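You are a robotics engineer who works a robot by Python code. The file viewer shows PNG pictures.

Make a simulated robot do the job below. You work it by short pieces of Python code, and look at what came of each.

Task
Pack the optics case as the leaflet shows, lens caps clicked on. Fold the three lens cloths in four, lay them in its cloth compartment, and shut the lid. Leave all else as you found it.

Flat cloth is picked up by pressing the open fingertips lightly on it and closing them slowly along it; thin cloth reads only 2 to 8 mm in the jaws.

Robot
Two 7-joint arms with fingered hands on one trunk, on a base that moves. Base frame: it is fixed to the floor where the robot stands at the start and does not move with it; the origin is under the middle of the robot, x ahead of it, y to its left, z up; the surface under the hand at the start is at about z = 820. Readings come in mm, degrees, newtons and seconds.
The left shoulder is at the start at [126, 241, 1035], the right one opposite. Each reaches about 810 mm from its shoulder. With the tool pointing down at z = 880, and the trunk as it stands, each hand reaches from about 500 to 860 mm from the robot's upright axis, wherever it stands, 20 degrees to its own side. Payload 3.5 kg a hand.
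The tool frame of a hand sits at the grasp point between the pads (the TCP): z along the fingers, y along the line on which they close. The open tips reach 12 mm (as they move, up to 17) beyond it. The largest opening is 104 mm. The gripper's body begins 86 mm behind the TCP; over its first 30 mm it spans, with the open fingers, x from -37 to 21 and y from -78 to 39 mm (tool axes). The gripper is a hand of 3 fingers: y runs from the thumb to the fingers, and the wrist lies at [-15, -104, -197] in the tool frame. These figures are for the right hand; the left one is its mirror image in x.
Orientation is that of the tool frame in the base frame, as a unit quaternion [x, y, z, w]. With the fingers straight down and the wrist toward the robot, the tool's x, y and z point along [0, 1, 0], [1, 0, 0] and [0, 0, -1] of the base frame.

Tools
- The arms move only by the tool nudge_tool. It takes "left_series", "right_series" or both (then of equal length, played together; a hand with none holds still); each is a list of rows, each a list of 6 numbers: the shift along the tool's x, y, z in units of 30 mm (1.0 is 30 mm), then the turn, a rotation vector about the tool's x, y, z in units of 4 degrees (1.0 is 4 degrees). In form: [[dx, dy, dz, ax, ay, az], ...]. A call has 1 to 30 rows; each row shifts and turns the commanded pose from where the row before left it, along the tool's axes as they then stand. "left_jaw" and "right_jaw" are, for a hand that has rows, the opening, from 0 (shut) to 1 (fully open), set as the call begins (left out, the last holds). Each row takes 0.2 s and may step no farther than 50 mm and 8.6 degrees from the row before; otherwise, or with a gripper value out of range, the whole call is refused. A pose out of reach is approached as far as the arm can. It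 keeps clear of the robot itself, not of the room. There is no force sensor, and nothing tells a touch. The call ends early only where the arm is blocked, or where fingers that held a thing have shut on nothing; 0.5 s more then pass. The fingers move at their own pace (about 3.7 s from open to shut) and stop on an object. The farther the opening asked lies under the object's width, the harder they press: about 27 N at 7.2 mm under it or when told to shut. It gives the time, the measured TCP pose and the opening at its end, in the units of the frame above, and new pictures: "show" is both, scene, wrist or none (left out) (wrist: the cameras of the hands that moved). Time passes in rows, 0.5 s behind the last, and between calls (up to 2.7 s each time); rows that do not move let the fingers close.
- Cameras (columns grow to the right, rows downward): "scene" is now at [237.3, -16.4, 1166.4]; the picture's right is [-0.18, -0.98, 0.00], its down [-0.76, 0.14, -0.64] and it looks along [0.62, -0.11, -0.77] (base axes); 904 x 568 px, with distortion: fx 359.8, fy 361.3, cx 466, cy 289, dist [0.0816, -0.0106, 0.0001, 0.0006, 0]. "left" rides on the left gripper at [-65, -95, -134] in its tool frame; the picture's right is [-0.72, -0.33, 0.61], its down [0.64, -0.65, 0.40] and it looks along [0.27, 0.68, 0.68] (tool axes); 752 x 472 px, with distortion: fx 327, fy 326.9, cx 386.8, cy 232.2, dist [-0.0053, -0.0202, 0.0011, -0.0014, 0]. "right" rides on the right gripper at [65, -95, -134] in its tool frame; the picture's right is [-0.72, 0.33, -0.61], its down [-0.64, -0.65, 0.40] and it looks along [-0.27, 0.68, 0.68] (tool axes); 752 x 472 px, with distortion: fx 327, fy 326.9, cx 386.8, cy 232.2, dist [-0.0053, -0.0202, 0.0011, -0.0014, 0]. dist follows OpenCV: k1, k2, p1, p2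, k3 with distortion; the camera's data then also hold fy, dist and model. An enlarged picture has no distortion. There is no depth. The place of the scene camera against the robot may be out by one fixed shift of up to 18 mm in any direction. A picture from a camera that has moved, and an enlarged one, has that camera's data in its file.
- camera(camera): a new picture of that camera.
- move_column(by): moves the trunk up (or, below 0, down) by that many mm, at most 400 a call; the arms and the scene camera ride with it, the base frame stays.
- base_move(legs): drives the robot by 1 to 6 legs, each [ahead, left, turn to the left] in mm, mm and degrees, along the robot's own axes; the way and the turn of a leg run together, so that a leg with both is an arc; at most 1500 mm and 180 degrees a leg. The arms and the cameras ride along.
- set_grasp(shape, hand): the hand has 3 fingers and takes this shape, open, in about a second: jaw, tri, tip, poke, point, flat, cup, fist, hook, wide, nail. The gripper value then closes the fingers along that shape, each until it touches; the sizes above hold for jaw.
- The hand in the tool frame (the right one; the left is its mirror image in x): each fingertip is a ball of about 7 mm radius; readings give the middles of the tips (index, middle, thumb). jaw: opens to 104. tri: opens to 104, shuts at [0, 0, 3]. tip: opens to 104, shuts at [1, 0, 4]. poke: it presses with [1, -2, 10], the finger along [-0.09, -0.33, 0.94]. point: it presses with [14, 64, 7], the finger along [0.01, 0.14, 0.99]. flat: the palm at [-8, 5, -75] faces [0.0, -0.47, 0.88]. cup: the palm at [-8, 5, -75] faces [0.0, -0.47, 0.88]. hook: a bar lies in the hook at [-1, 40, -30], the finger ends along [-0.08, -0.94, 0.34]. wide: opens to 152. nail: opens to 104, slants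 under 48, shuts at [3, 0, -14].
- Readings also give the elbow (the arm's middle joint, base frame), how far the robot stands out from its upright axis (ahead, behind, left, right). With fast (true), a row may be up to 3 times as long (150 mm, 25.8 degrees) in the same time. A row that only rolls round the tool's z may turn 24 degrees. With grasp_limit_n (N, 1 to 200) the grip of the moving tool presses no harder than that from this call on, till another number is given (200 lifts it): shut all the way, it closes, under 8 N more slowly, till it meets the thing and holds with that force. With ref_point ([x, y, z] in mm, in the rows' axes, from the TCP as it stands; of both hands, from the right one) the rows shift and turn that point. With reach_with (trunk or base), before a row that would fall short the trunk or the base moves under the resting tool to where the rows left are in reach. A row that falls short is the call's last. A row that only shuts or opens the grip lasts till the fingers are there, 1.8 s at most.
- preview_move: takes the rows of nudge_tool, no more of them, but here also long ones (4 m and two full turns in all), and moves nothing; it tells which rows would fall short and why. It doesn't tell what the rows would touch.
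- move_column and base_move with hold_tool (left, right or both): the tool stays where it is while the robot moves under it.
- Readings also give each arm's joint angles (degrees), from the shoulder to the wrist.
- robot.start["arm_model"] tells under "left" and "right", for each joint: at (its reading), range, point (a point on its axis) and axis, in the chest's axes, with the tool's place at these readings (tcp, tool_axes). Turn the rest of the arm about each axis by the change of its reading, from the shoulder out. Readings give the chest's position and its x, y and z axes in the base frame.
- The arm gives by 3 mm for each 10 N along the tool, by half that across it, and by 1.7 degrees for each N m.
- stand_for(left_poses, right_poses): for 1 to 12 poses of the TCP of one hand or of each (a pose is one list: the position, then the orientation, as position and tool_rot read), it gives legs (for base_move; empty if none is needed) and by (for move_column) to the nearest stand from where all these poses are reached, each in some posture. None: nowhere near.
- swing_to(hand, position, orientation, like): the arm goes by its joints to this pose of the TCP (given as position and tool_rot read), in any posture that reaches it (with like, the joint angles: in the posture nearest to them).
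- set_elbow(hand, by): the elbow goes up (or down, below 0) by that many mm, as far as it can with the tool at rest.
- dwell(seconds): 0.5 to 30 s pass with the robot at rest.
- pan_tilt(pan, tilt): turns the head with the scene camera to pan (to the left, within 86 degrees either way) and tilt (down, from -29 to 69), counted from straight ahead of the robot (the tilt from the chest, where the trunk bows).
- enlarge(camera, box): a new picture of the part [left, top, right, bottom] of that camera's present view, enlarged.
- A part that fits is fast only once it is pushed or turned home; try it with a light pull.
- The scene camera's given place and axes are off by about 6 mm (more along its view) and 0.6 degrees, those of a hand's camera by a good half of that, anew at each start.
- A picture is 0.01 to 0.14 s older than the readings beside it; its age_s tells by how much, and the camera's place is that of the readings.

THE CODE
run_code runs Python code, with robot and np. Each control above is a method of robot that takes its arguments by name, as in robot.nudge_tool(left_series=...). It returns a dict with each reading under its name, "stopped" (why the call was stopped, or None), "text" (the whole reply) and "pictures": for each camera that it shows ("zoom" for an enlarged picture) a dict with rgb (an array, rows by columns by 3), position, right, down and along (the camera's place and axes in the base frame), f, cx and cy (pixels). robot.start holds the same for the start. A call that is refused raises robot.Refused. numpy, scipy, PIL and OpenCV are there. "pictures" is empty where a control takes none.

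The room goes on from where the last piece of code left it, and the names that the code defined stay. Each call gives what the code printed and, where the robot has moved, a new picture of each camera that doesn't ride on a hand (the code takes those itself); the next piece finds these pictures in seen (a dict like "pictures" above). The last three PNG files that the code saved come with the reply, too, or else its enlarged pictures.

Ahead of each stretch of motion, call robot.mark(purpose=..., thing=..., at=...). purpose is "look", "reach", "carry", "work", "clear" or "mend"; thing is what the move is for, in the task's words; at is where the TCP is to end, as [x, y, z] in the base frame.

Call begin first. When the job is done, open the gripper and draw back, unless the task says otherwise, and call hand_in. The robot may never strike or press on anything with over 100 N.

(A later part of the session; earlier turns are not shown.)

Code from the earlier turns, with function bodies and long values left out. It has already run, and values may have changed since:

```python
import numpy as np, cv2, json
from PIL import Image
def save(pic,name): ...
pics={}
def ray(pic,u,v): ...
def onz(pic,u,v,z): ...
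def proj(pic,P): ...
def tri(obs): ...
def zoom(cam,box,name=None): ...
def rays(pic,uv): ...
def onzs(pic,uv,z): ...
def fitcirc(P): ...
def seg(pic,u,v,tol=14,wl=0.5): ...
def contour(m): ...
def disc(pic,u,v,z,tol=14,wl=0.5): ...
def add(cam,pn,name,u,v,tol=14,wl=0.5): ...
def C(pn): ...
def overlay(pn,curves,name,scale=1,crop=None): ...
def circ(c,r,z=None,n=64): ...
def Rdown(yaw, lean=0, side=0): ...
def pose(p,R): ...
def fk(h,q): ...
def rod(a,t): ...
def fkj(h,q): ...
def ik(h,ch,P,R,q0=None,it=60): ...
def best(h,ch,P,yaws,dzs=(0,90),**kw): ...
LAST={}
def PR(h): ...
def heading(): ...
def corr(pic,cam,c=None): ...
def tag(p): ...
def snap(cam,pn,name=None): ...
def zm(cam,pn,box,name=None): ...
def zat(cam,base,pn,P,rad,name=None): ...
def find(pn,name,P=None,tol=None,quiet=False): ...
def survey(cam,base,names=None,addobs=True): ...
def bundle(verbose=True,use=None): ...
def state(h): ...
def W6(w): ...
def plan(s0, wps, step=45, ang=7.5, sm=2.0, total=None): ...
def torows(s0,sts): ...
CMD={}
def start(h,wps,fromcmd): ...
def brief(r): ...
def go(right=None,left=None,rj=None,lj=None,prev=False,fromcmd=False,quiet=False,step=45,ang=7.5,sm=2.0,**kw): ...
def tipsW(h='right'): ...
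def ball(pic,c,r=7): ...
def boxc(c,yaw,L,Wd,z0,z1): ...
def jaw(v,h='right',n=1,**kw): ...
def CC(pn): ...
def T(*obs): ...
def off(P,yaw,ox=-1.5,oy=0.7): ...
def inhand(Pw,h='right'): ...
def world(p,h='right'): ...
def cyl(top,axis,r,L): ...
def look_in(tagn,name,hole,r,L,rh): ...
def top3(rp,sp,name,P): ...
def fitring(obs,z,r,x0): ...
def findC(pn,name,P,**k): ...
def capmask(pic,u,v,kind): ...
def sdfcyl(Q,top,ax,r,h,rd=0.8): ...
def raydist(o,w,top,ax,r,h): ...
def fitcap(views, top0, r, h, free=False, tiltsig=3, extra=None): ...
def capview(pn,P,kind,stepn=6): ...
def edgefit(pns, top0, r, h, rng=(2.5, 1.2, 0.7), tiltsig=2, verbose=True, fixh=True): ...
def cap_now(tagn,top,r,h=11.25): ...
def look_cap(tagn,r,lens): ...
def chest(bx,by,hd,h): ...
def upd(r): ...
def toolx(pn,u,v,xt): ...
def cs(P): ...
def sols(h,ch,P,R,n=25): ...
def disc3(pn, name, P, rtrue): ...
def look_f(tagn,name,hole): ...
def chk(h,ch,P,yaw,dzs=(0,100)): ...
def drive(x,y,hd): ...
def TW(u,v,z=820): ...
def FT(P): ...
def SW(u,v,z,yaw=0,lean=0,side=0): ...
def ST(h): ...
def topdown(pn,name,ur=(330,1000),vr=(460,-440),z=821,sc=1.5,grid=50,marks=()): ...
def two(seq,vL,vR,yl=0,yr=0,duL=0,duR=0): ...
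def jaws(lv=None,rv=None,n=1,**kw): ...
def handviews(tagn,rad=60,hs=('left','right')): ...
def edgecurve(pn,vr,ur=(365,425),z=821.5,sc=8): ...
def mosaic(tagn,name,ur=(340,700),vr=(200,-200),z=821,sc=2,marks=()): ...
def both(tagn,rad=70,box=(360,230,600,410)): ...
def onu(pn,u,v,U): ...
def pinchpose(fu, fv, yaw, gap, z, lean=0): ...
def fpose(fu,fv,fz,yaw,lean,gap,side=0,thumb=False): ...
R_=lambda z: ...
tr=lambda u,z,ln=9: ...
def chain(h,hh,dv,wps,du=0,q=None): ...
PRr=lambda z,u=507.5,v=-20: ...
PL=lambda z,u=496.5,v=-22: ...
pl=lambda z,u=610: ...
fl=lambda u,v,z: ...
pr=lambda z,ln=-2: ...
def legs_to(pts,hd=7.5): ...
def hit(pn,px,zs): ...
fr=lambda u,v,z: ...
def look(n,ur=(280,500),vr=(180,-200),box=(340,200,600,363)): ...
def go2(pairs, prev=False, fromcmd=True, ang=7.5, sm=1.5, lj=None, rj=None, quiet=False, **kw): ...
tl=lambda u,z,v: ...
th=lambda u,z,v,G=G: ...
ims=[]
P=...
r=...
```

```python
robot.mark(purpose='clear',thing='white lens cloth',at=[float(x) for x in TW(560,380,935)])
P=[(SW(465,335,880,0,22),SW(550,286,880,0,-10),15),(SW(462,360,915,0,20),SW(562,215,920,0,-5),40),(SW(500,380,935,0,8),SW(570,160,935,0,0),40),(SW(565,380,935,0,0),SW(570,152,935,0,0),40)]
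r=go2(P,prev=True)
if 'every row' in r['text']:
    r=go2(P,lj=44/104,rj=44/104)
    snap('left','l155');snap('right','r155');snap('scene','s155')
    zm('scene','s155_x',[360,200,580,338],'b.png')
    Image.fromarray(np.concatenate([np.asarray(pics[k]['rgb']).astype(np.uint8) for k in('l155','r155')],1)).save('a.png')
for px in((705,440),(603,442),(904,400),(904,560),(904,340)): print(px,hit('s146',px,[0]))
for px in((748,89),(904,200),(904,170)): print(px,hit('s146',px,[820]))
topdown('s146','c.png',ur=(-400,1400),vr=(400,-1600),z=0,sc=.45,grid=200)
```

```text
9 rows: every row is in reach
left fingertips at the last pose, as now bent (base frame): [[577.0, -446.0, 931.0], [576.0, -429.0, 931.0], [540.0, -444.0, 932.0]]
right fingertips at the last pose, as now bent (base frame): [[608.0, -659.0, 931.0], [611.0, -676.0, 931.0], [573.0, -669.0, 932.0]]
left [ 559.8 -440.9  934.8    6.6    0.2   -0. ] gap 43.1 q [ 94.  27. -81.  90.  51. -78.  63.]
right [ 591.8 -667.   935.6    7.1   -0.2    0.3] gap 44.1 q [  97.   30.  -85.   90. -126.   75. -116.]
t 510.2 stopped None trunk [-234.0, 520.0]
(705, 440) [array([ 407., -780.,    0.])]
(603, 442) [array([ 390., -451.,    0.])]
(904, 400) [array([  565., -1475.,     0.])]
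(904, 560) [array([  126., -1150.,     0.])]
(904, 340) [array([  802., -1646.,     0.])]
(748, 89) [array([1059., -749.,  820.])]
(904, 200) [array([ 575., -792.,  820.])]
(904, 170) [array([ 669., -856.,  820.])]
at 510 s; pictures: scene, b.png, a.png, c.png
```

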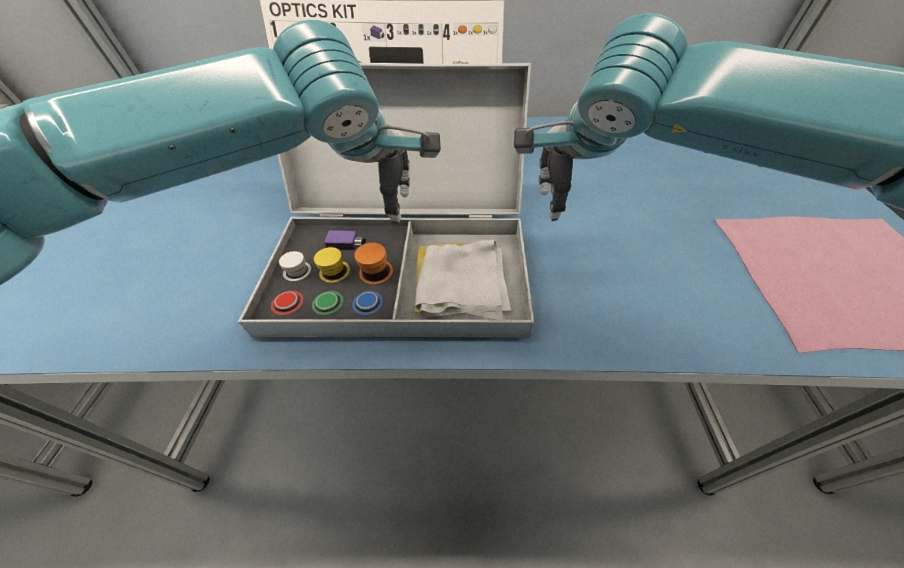

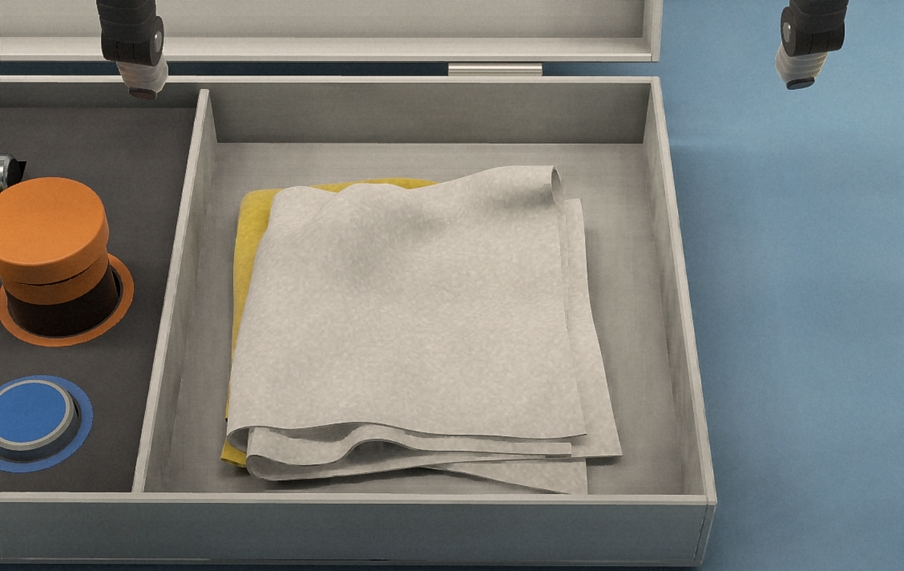

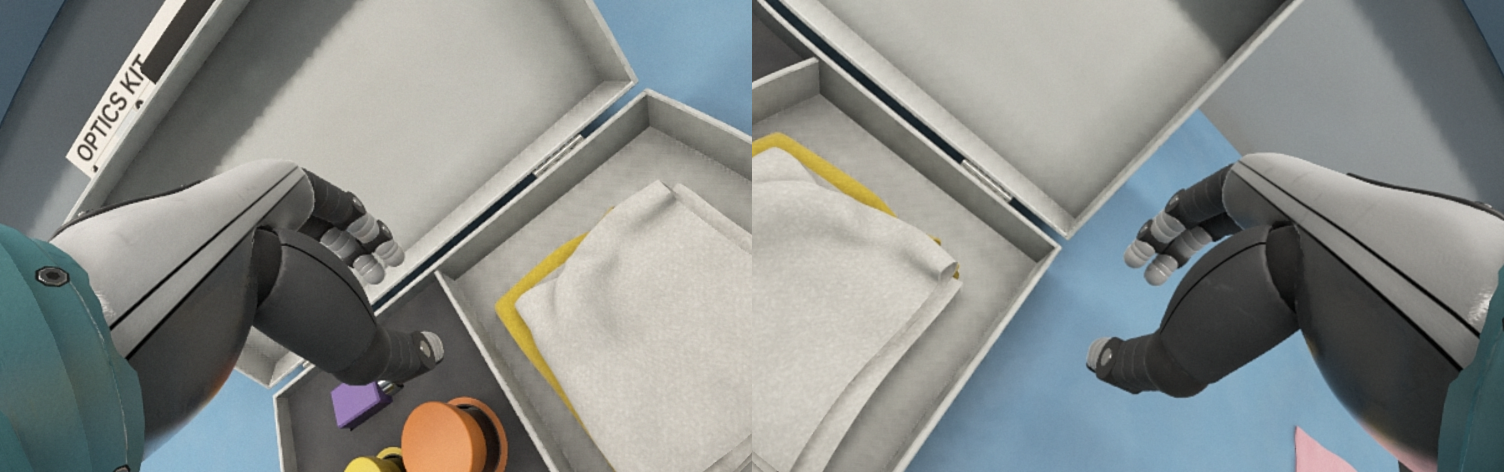

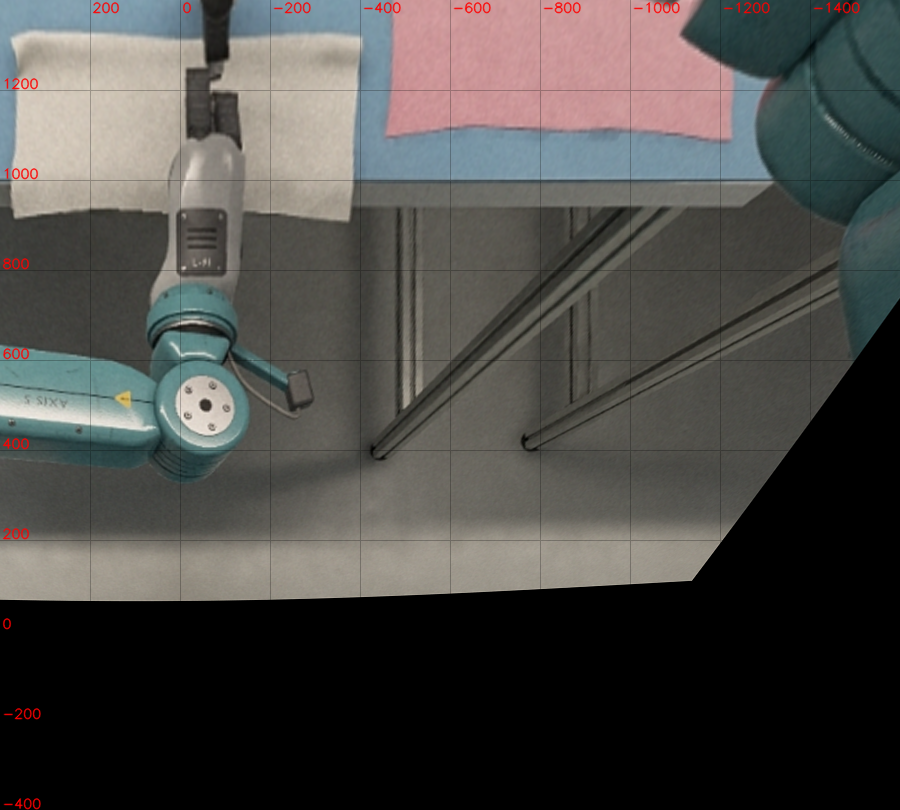

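```python
pts=[TW(-180,-600,0),TW(-400,-500,0),TW(0,-600,0),TW(-180,-600,500)]
for k,p in pics.items():
    if '_' in k: continue
    try:
        c=C(k);H,W=np.asarray(p['rgb']).shape[:2];n=[]
        for P_ in pts:
            d=(P_-c['position'])@c['along'];uv=proj(c,P_)[0]
            n.append(int(d>100 and 0<uv[0]<W and 0<uv[1]<H and np.linalg.norm(P_-c['position'])/d<2))
        if sum(n): print(k,n,end='; ')
    except Exception as e: pass
```

```text
s1 [1, 0, 1, 0]; s2 [1, 1, 1, 0]; s3 [1, 1, 1, 0]; r5 [1, 1, 1, 1]; r6 [1, 1, 1, 1]; r16 [1, 0, 1, 1]; r17 [1, 0, 1, 1]; r45 [1, 0, 1, 0]; r46 [1, 0, 1, 1]; r49 [1, 0, 1, 1]; r50 [1, 0, 1, 1]; l94 [1, 0, 1, 0]; l95 [1, 0, 1, 0]; l96 [1, 0, 1, 0]; l97 [1, 1, 1, 0]; l99 [1, 1, 1, 0]; l101 [1, 1, 1, 0]; l104 [1, 1, 1, 0]; l105 [1, 0, 1, 0]; l106 [1, 0, 1, 0];
at 510 s; pictures: none, as the robot has not moved
```

```python
ims=[]
for k in('s2','r5','l97','l104'):
    im=np.asarray(pics[k]['rgb']).astype(np.uint8).copy();c=C(k)
    for u in(-480,-180,120):
        for v in(-300,-650):
            P_=TW(u,v,0)
            if (P_-c['position'])@c['along']>50:
                uv=proj(c,P_)[0];cv2.circle(im,(int(uv[0]),int(uv[1])),5,(255,0,0),-1)
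    ims.append(cv2.resize(im,(752,472)))
Image.fromarray(np.concatenate([np.concatenate(ims[:2],1),np.concatenate(ims[2:],1)],0)).save('a.png')
```

```text
at 510 s; pictures: a.png
```

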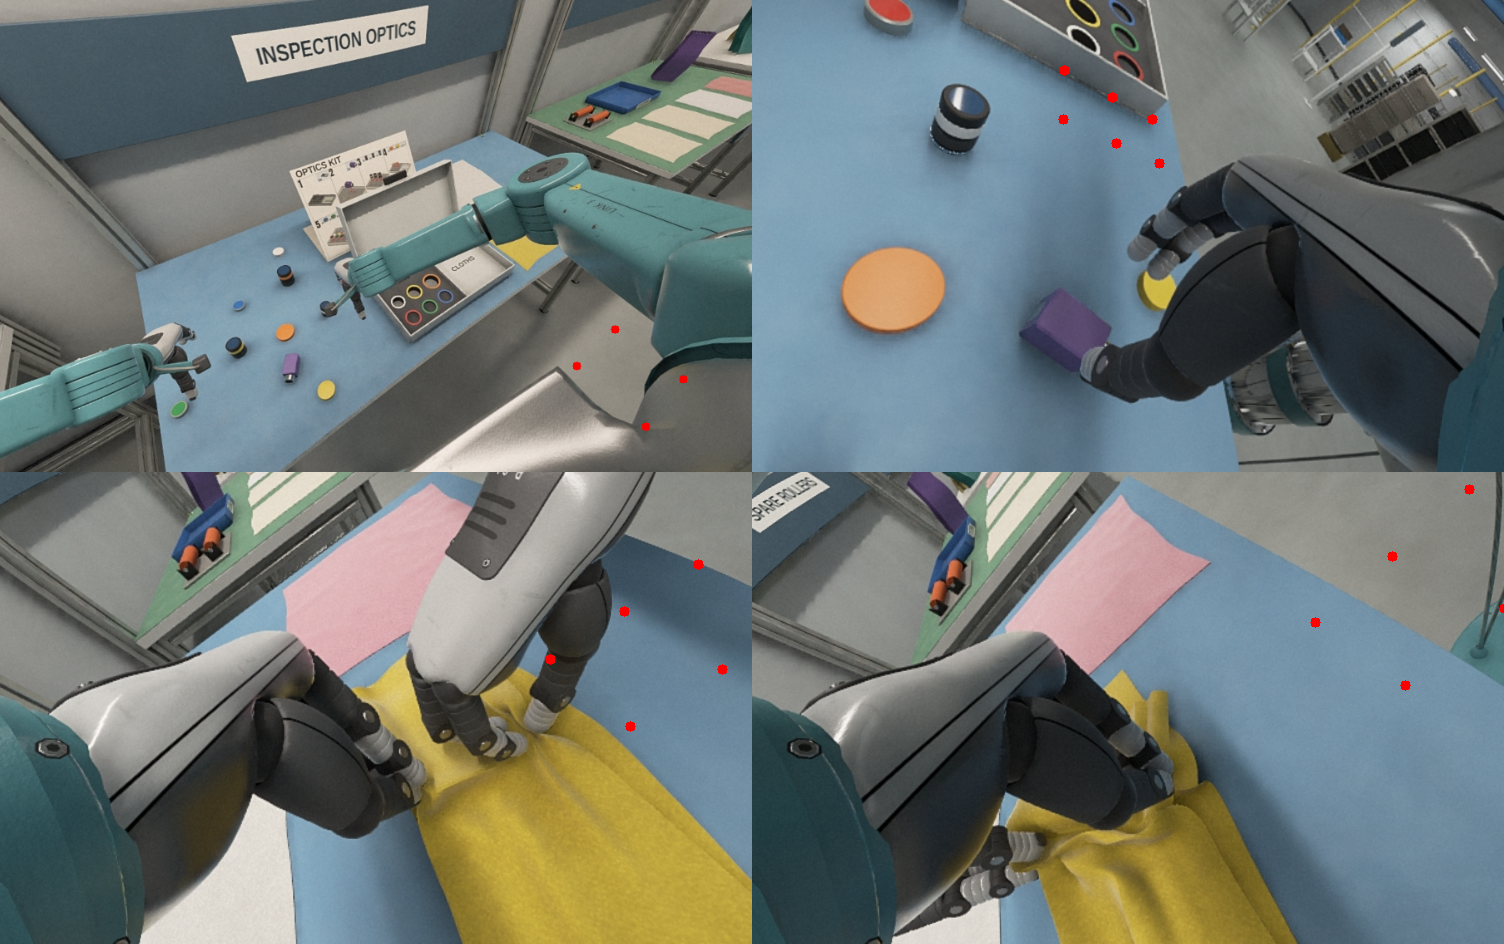

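```python
robot.mark(purpose='reach',thing='pink lens cloth: midline',at=[float(x) for x in TW(516,-196,831)])
r=upd(robot.base_move(legs=legs_to([(-175,-308)],hd=7.2)));CMD.clear()
print(r['stopped'],FT([*LAST['robot x, y, heading'][:2],0]),LAST['robot x, y, heading'],ST('left'),ST('right'))
snap('scene','s156');snap('left','l156');snap('right','r156')
zm('scene','s156_x',[340,160,600,323])
topdown('s156_x','b.png',ur=(330,700),vr=(-120,-490),z=821,sc=2.2,grid=20)
mosaic('156','c.png',ur=(330,700),vr=(-120,-490),sc=2.0)
```

```text
None [-174.4 -303.5    0. ] [-90.6, -1209.5, 6.6] [ 453.  -199.6  934.5   -1.     0.2   -0. ] [ 454.6 -427.4  935.5   -0.7   -0.3    0.3]
at 514 s; pictures: scene, b.png, c.png
```

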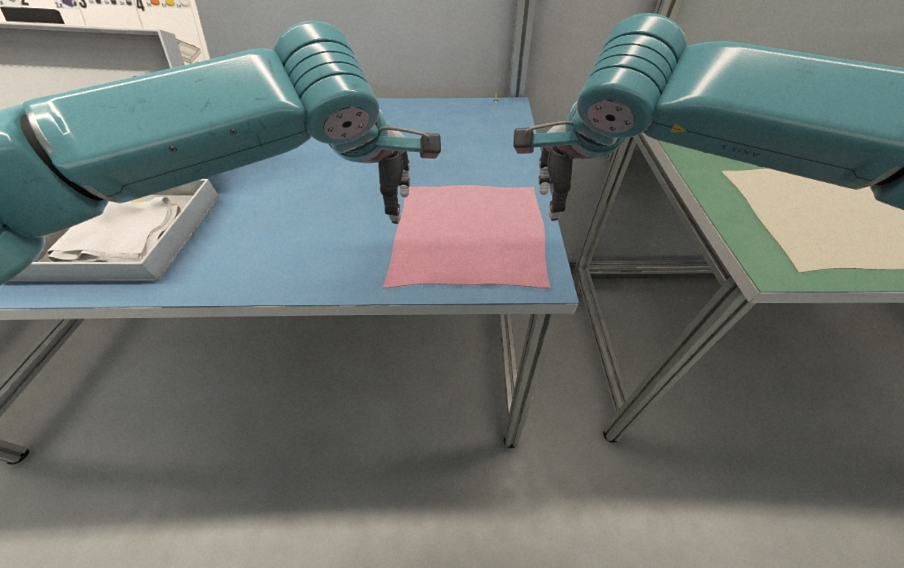

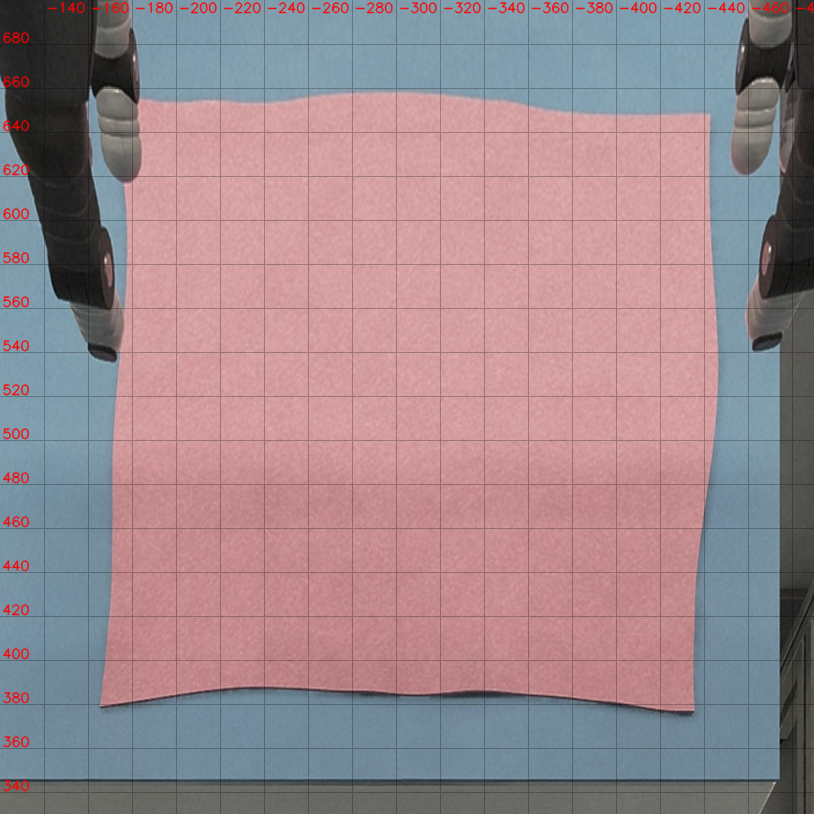

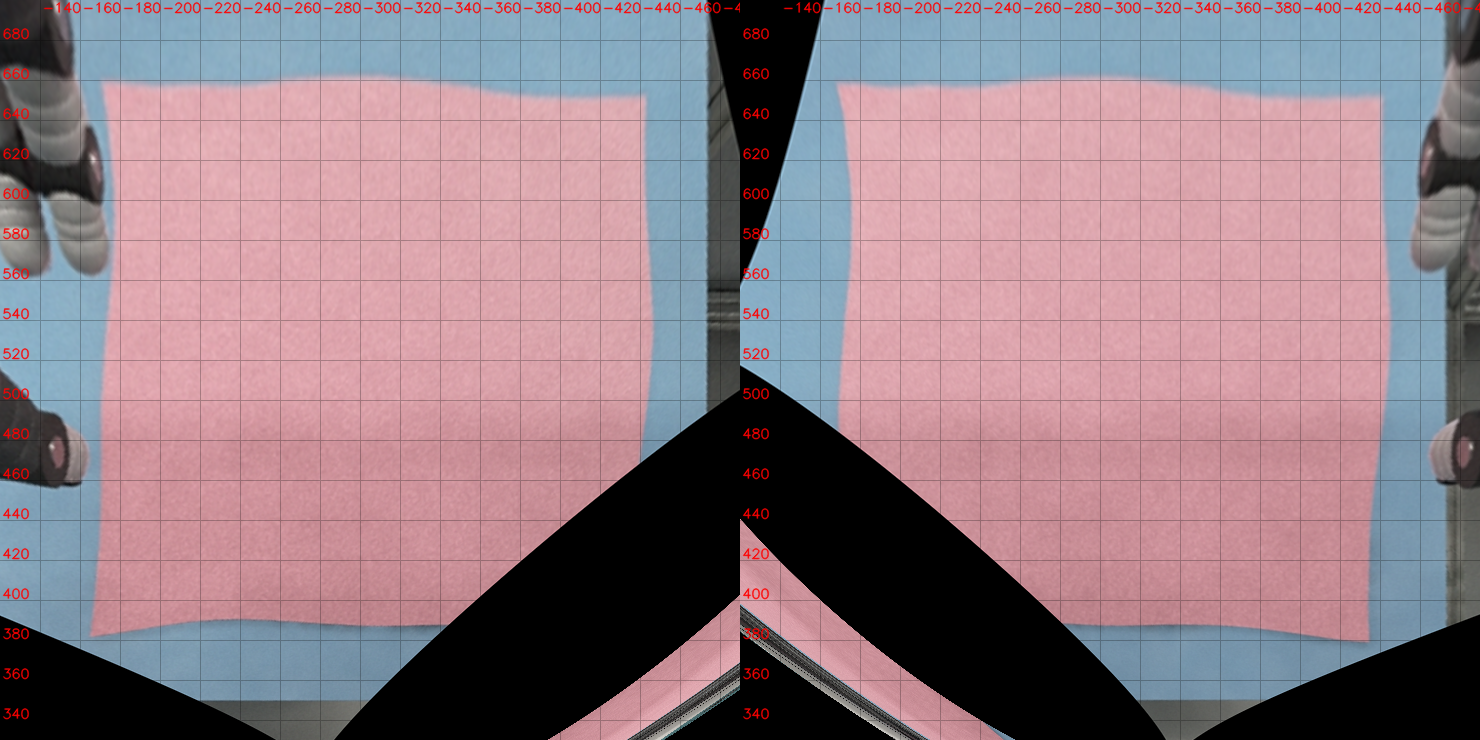

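```python
P=[(SW(515,-195,870,0,0.3),SW(510,-423,870,0,0.3),40),(SW(524,-194,840,0,0.3),SW(519,-423,840,0,0.3),22),(SW(524,-194,830.5,0,0.3),SW(519,-423,830.7,0,0.3),6)]
r=go2(P,prev=True,fromcmd=False)
if 'every row' in r['text']:
    r=go2(P,fromcmd=False)
    for h in('left','right'): print(h,[FT(t).round(1) for t in tipsW(h)],FT(CMD[h][:3]),ST(h))
    Image.fromarray(both('157')).save('a.png')
```

```text
7 rows: every row is in reach
left fingertips at the last pose, as now bent (base frame): [[618.0, -1019.0, 827.0], [616.0, -1002.0, 827.0], [559.0, -1020.0, 827.0]]
right fingertips at the last pose, as now bent (base frame): [[640.0, -1234.0, 827.0], [642.0, -1251.0, 827.0], [582.0, -1247.0, 828.0]]
left [  589.3 -1016.2   832.6     7.      0.5    -0. ] gap 43.3 q [ 85.  16. -83.  61.  46. -60.  54.]
right [  612.4 -1244.5   832.9     7.      0.4     0.1] gap 44.1 q [  88.   19.  -89.   63. -130.   58. -124.]
t 515.2 stopped None trunk [-234.0, 520.0]
left [array([ 552.6, -201. ,  829.1]), array([ 552.7, -183.5,  828.2]), array([ 493.8, -194.3,  829.2])] [ 524.  -194.   830.5] [ 524.  -194.5  832.6   -0.     0.5   -0. ]
right [array([ 548.3, -418.4,  828.6]), array([ 547.9, -435.7,  828.6]), array([ 489.4, -423. ,  829.6])] [ 519.  -423.   830.7] [ 519.1 -423.9  832.9   -0.     0.4    0.1]
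at 515 s; pictures: scene, a.png
```

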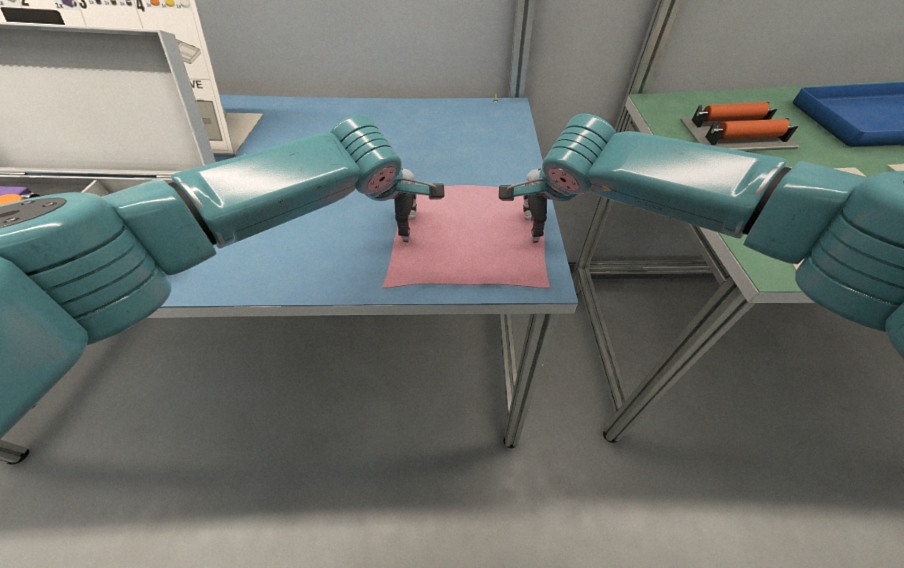

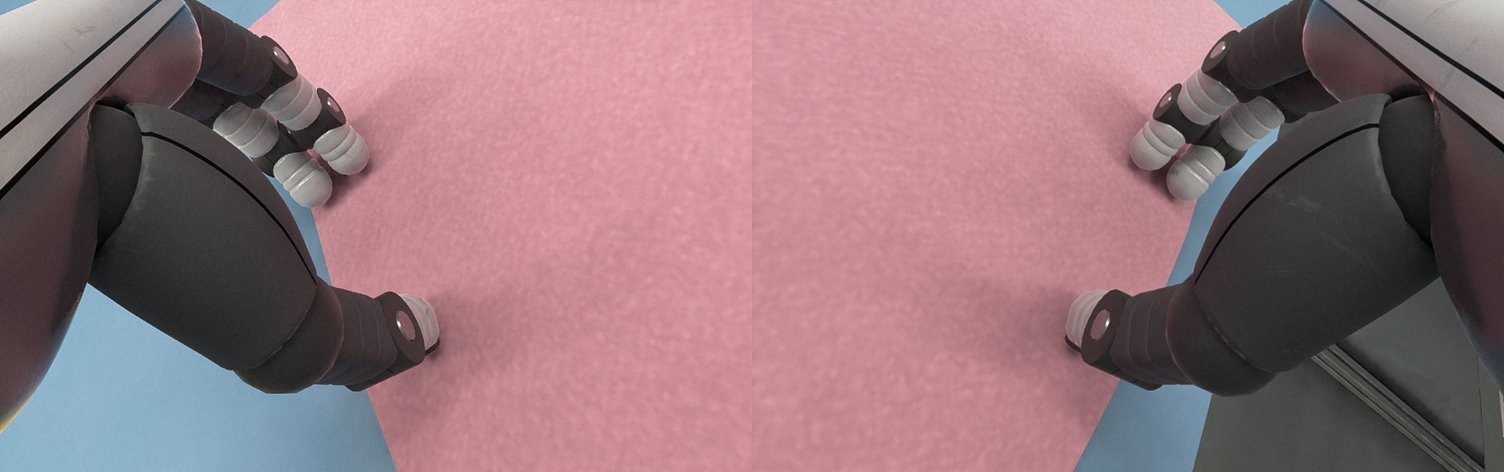

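```python
r=jaws(0,0,grasp_limit_n=15)
Image.fromarray(both('158')).save('a.png')
snap('scene','s158');zm('scene','s158_x',[340,160,600,323])
topdown('s158_x','b.png',ur=(330,700),vr=(-120,-490),z=821,sc=2.2,grid=20)
mosaic('158','c.png',ur=(330,700),vr=(-120,-490),sc=2.0)
```

```text
left gap 0.8 tips [[-3.4, -0.5, 3.0], [9.4, -1.0, 1.2], [1.2, -10.1, 0.8]] [ 523.8 -194.7  830.9   -0.     0.4   -0.1]
right gap 2.1 tips [[2.3, 0.1, 3.1], [-9.6, 0.5, 1.9], [-1.0, -15.4, 2.2]] [ 519.2 -423.2  832.4   -0.     0.4    0.1]
t 518.0 None
at 518 s; pictures: scene, a.png, b.png, c.png
```

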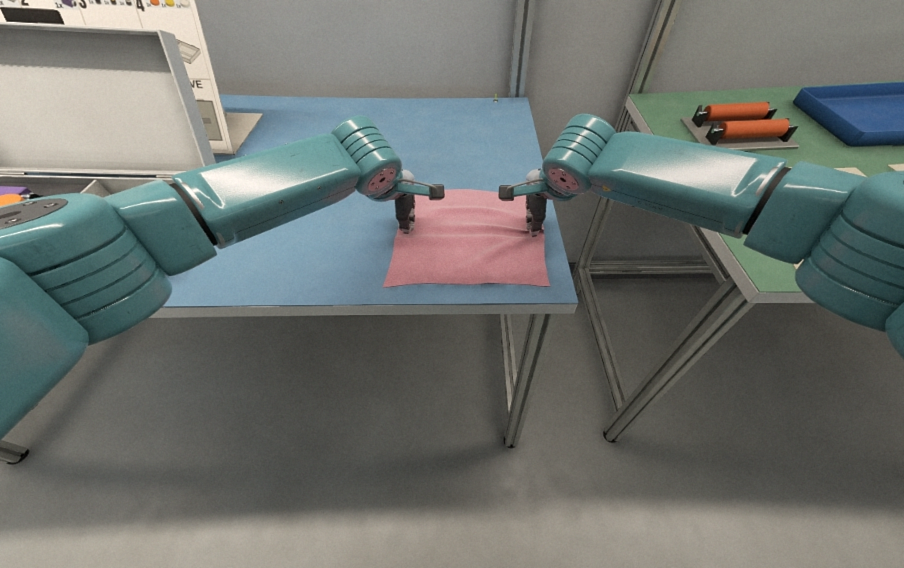

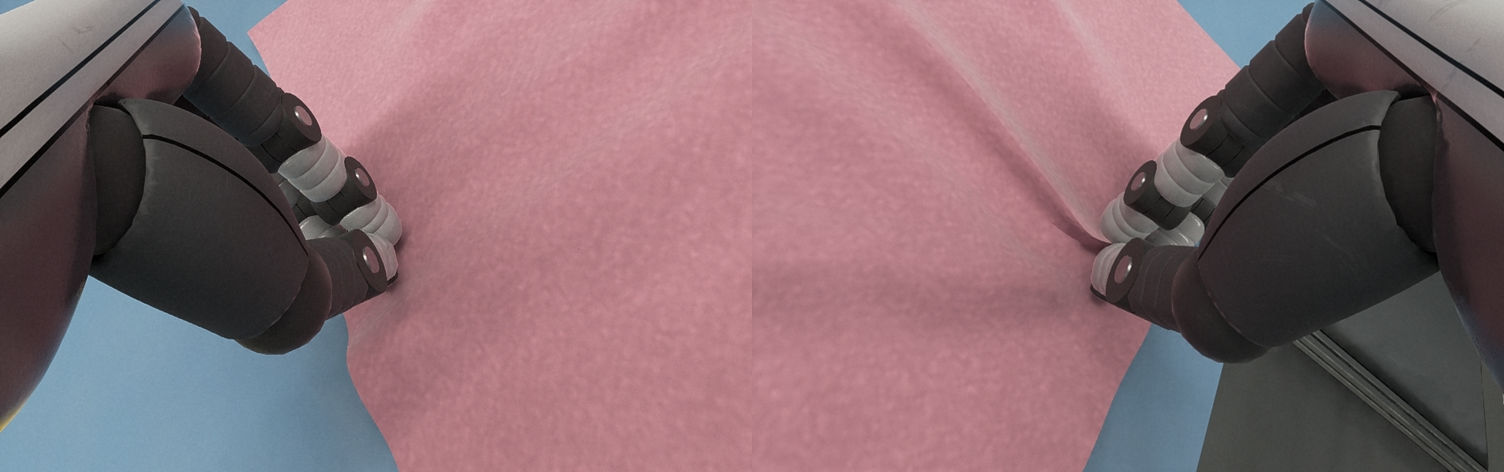

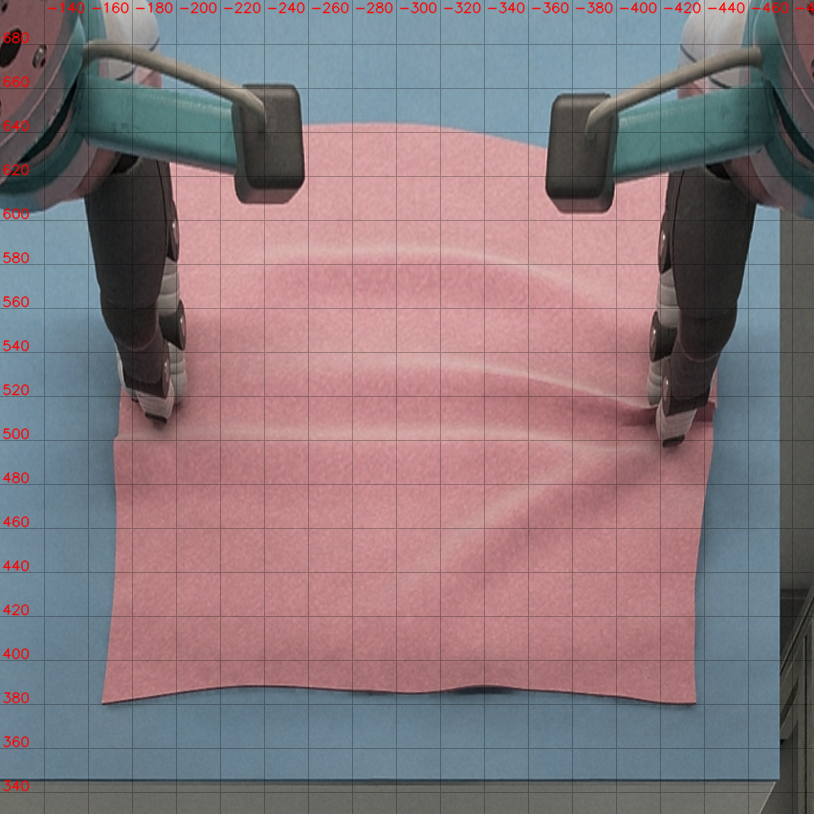

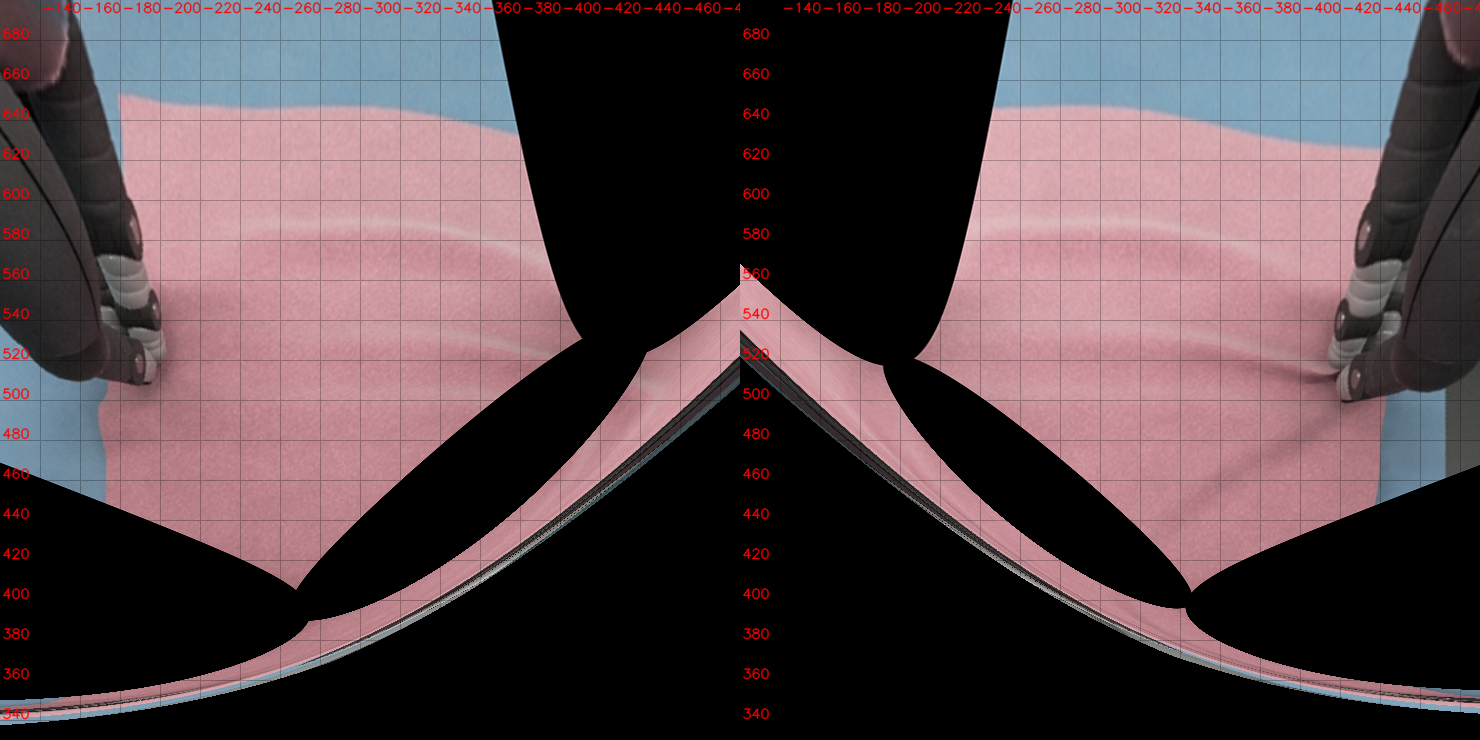

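```python
robot.mark(purpose='mend',thing='pink lens cloth: left pinch again',at=[float(x) for x in TW(511,-198,830)])
Lw=[(SW(522,-195,838,0,0.3),4),(SW(513,-197,846,0,0.3),6)]
Rw=[(SW(519,-423,853,0,0.3),6)]
r=go(left=Lw,right=Rw,fromcmd=True,lj=46/104)
print(LAST['right_fingertips'])
Image.fromarray(both('159')).save('a.png')
snap('scene','s159');zm('scene','s159_x',[340,160,600,323])
topdown('s159_x','b.png',ur=(330,700),vr=(-120,-490),z=821,sc=2.2,grid=20)
mosaic('159','c.png',ur=(330,700),vr=(-120,-490),sc=2.0)
```

```text
left [  578.8 -1020.7   845.7     7.      0.6    -0.1] gap 46.5 q [ 87.  18. -84.  66.  47. -62.  57.]
right [  611.8 -1244.5   853.      7.      0.3    -0. ] gap 0.0 q [  90.   20.  -88.   65. -129.   60. -124.]
t 520.0 stopped None trunk [-234.0, 520.0]
[[6.0, -0.6, 3.2], [-9.6, -0.7, 3.1], [-1.2, -12.8, 2.6]]
at 520 s; pictures: scene, a.png, b.png, c.png
```

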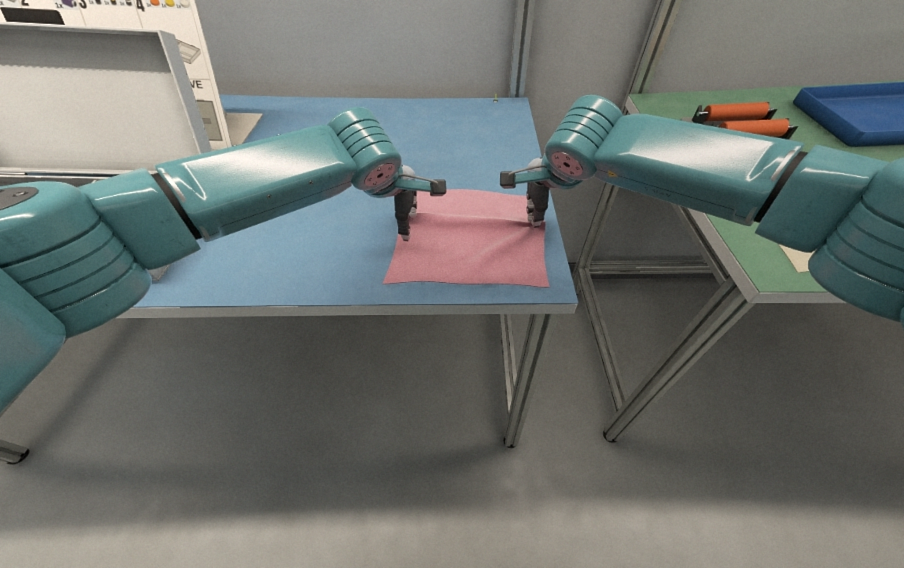

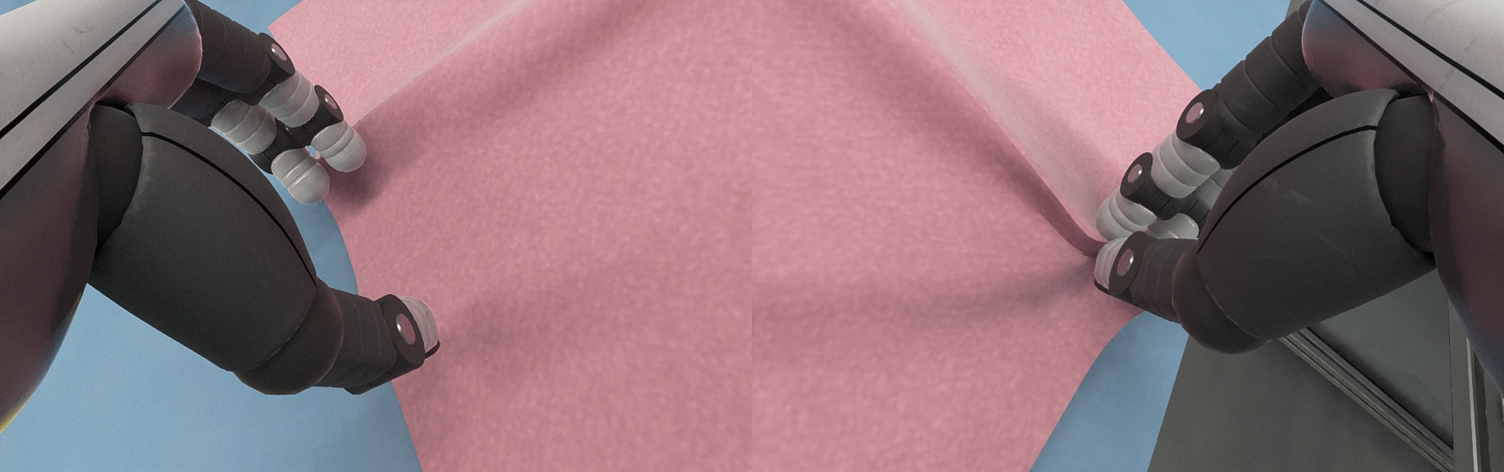

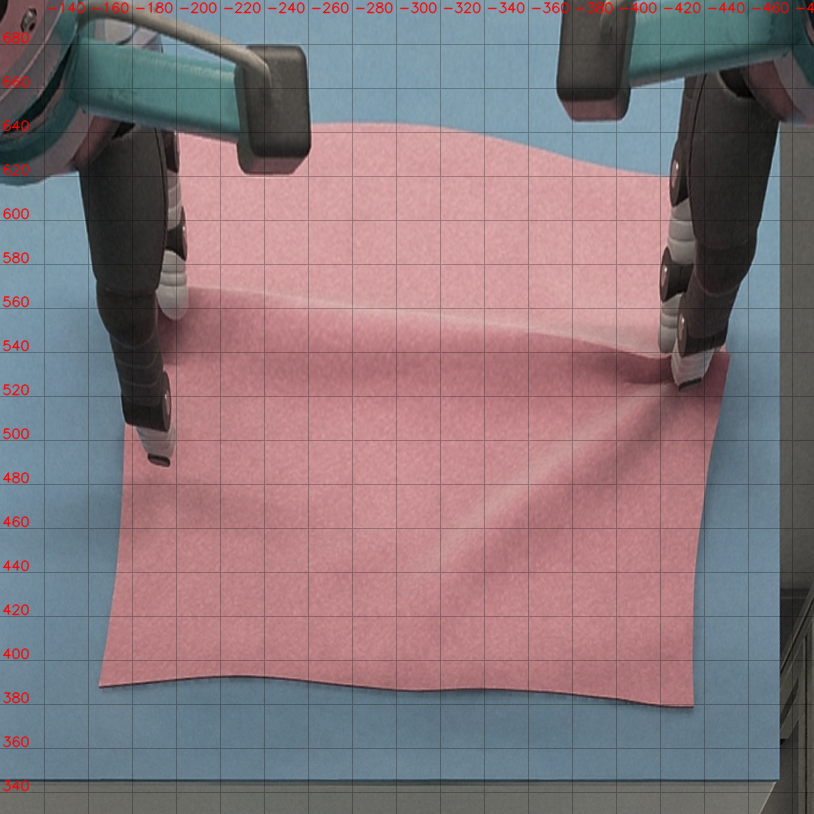

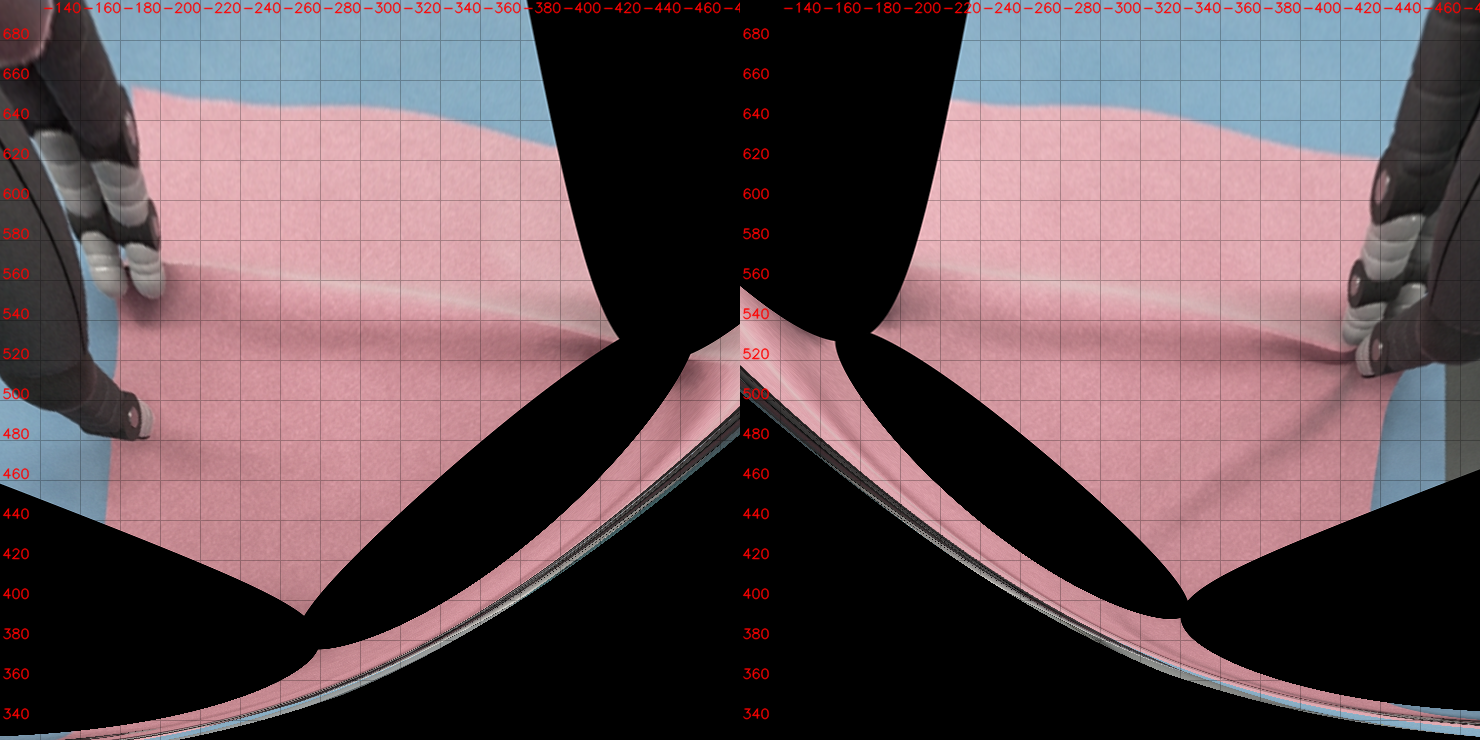

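```python
r=go(left=[(SW(522,-201,838,0,0.3),10),(SW(522,-201,829.7,0,0.3),5)],fromcmd=True,quiet=True)
print(ST('left'),[FT(t).round(1) for t in tipsW('left')])
r=jaws(0,None,grasp_limit_n=15)
Image.fromarray(both('160')).save('a.png')
snap('scene','s160');zm('scene','s160_x',[340,160,600,323])
topdown('s160_x','b.png',ur=(330,700),vr=(-120,-490),z=821,sc=2.2,grid=20)
mosaic('160','c.png',ur=(330,700),vr=(-120,-490),sc=2.0)
```

```text
[ 521.7 -202.5  832.2   -0.     0.4   -0.1] [array([ 552.1, -208. ,  828.7]), array([ 550.1, -192.3,  828.6]), array([ 490.7, -202.7,  829.2])]
left gap 9.7 tips [[-5.1, -0.2, 2.1], [10.3, 8.1, 0.9], [0.8, -13.8, 2.9]] [ 522.5 -202.8  831.    -0.     0.6   -0.1]
t 523.9 None
at 524 s; pictures: scene, a.png, b.png, c.png
```

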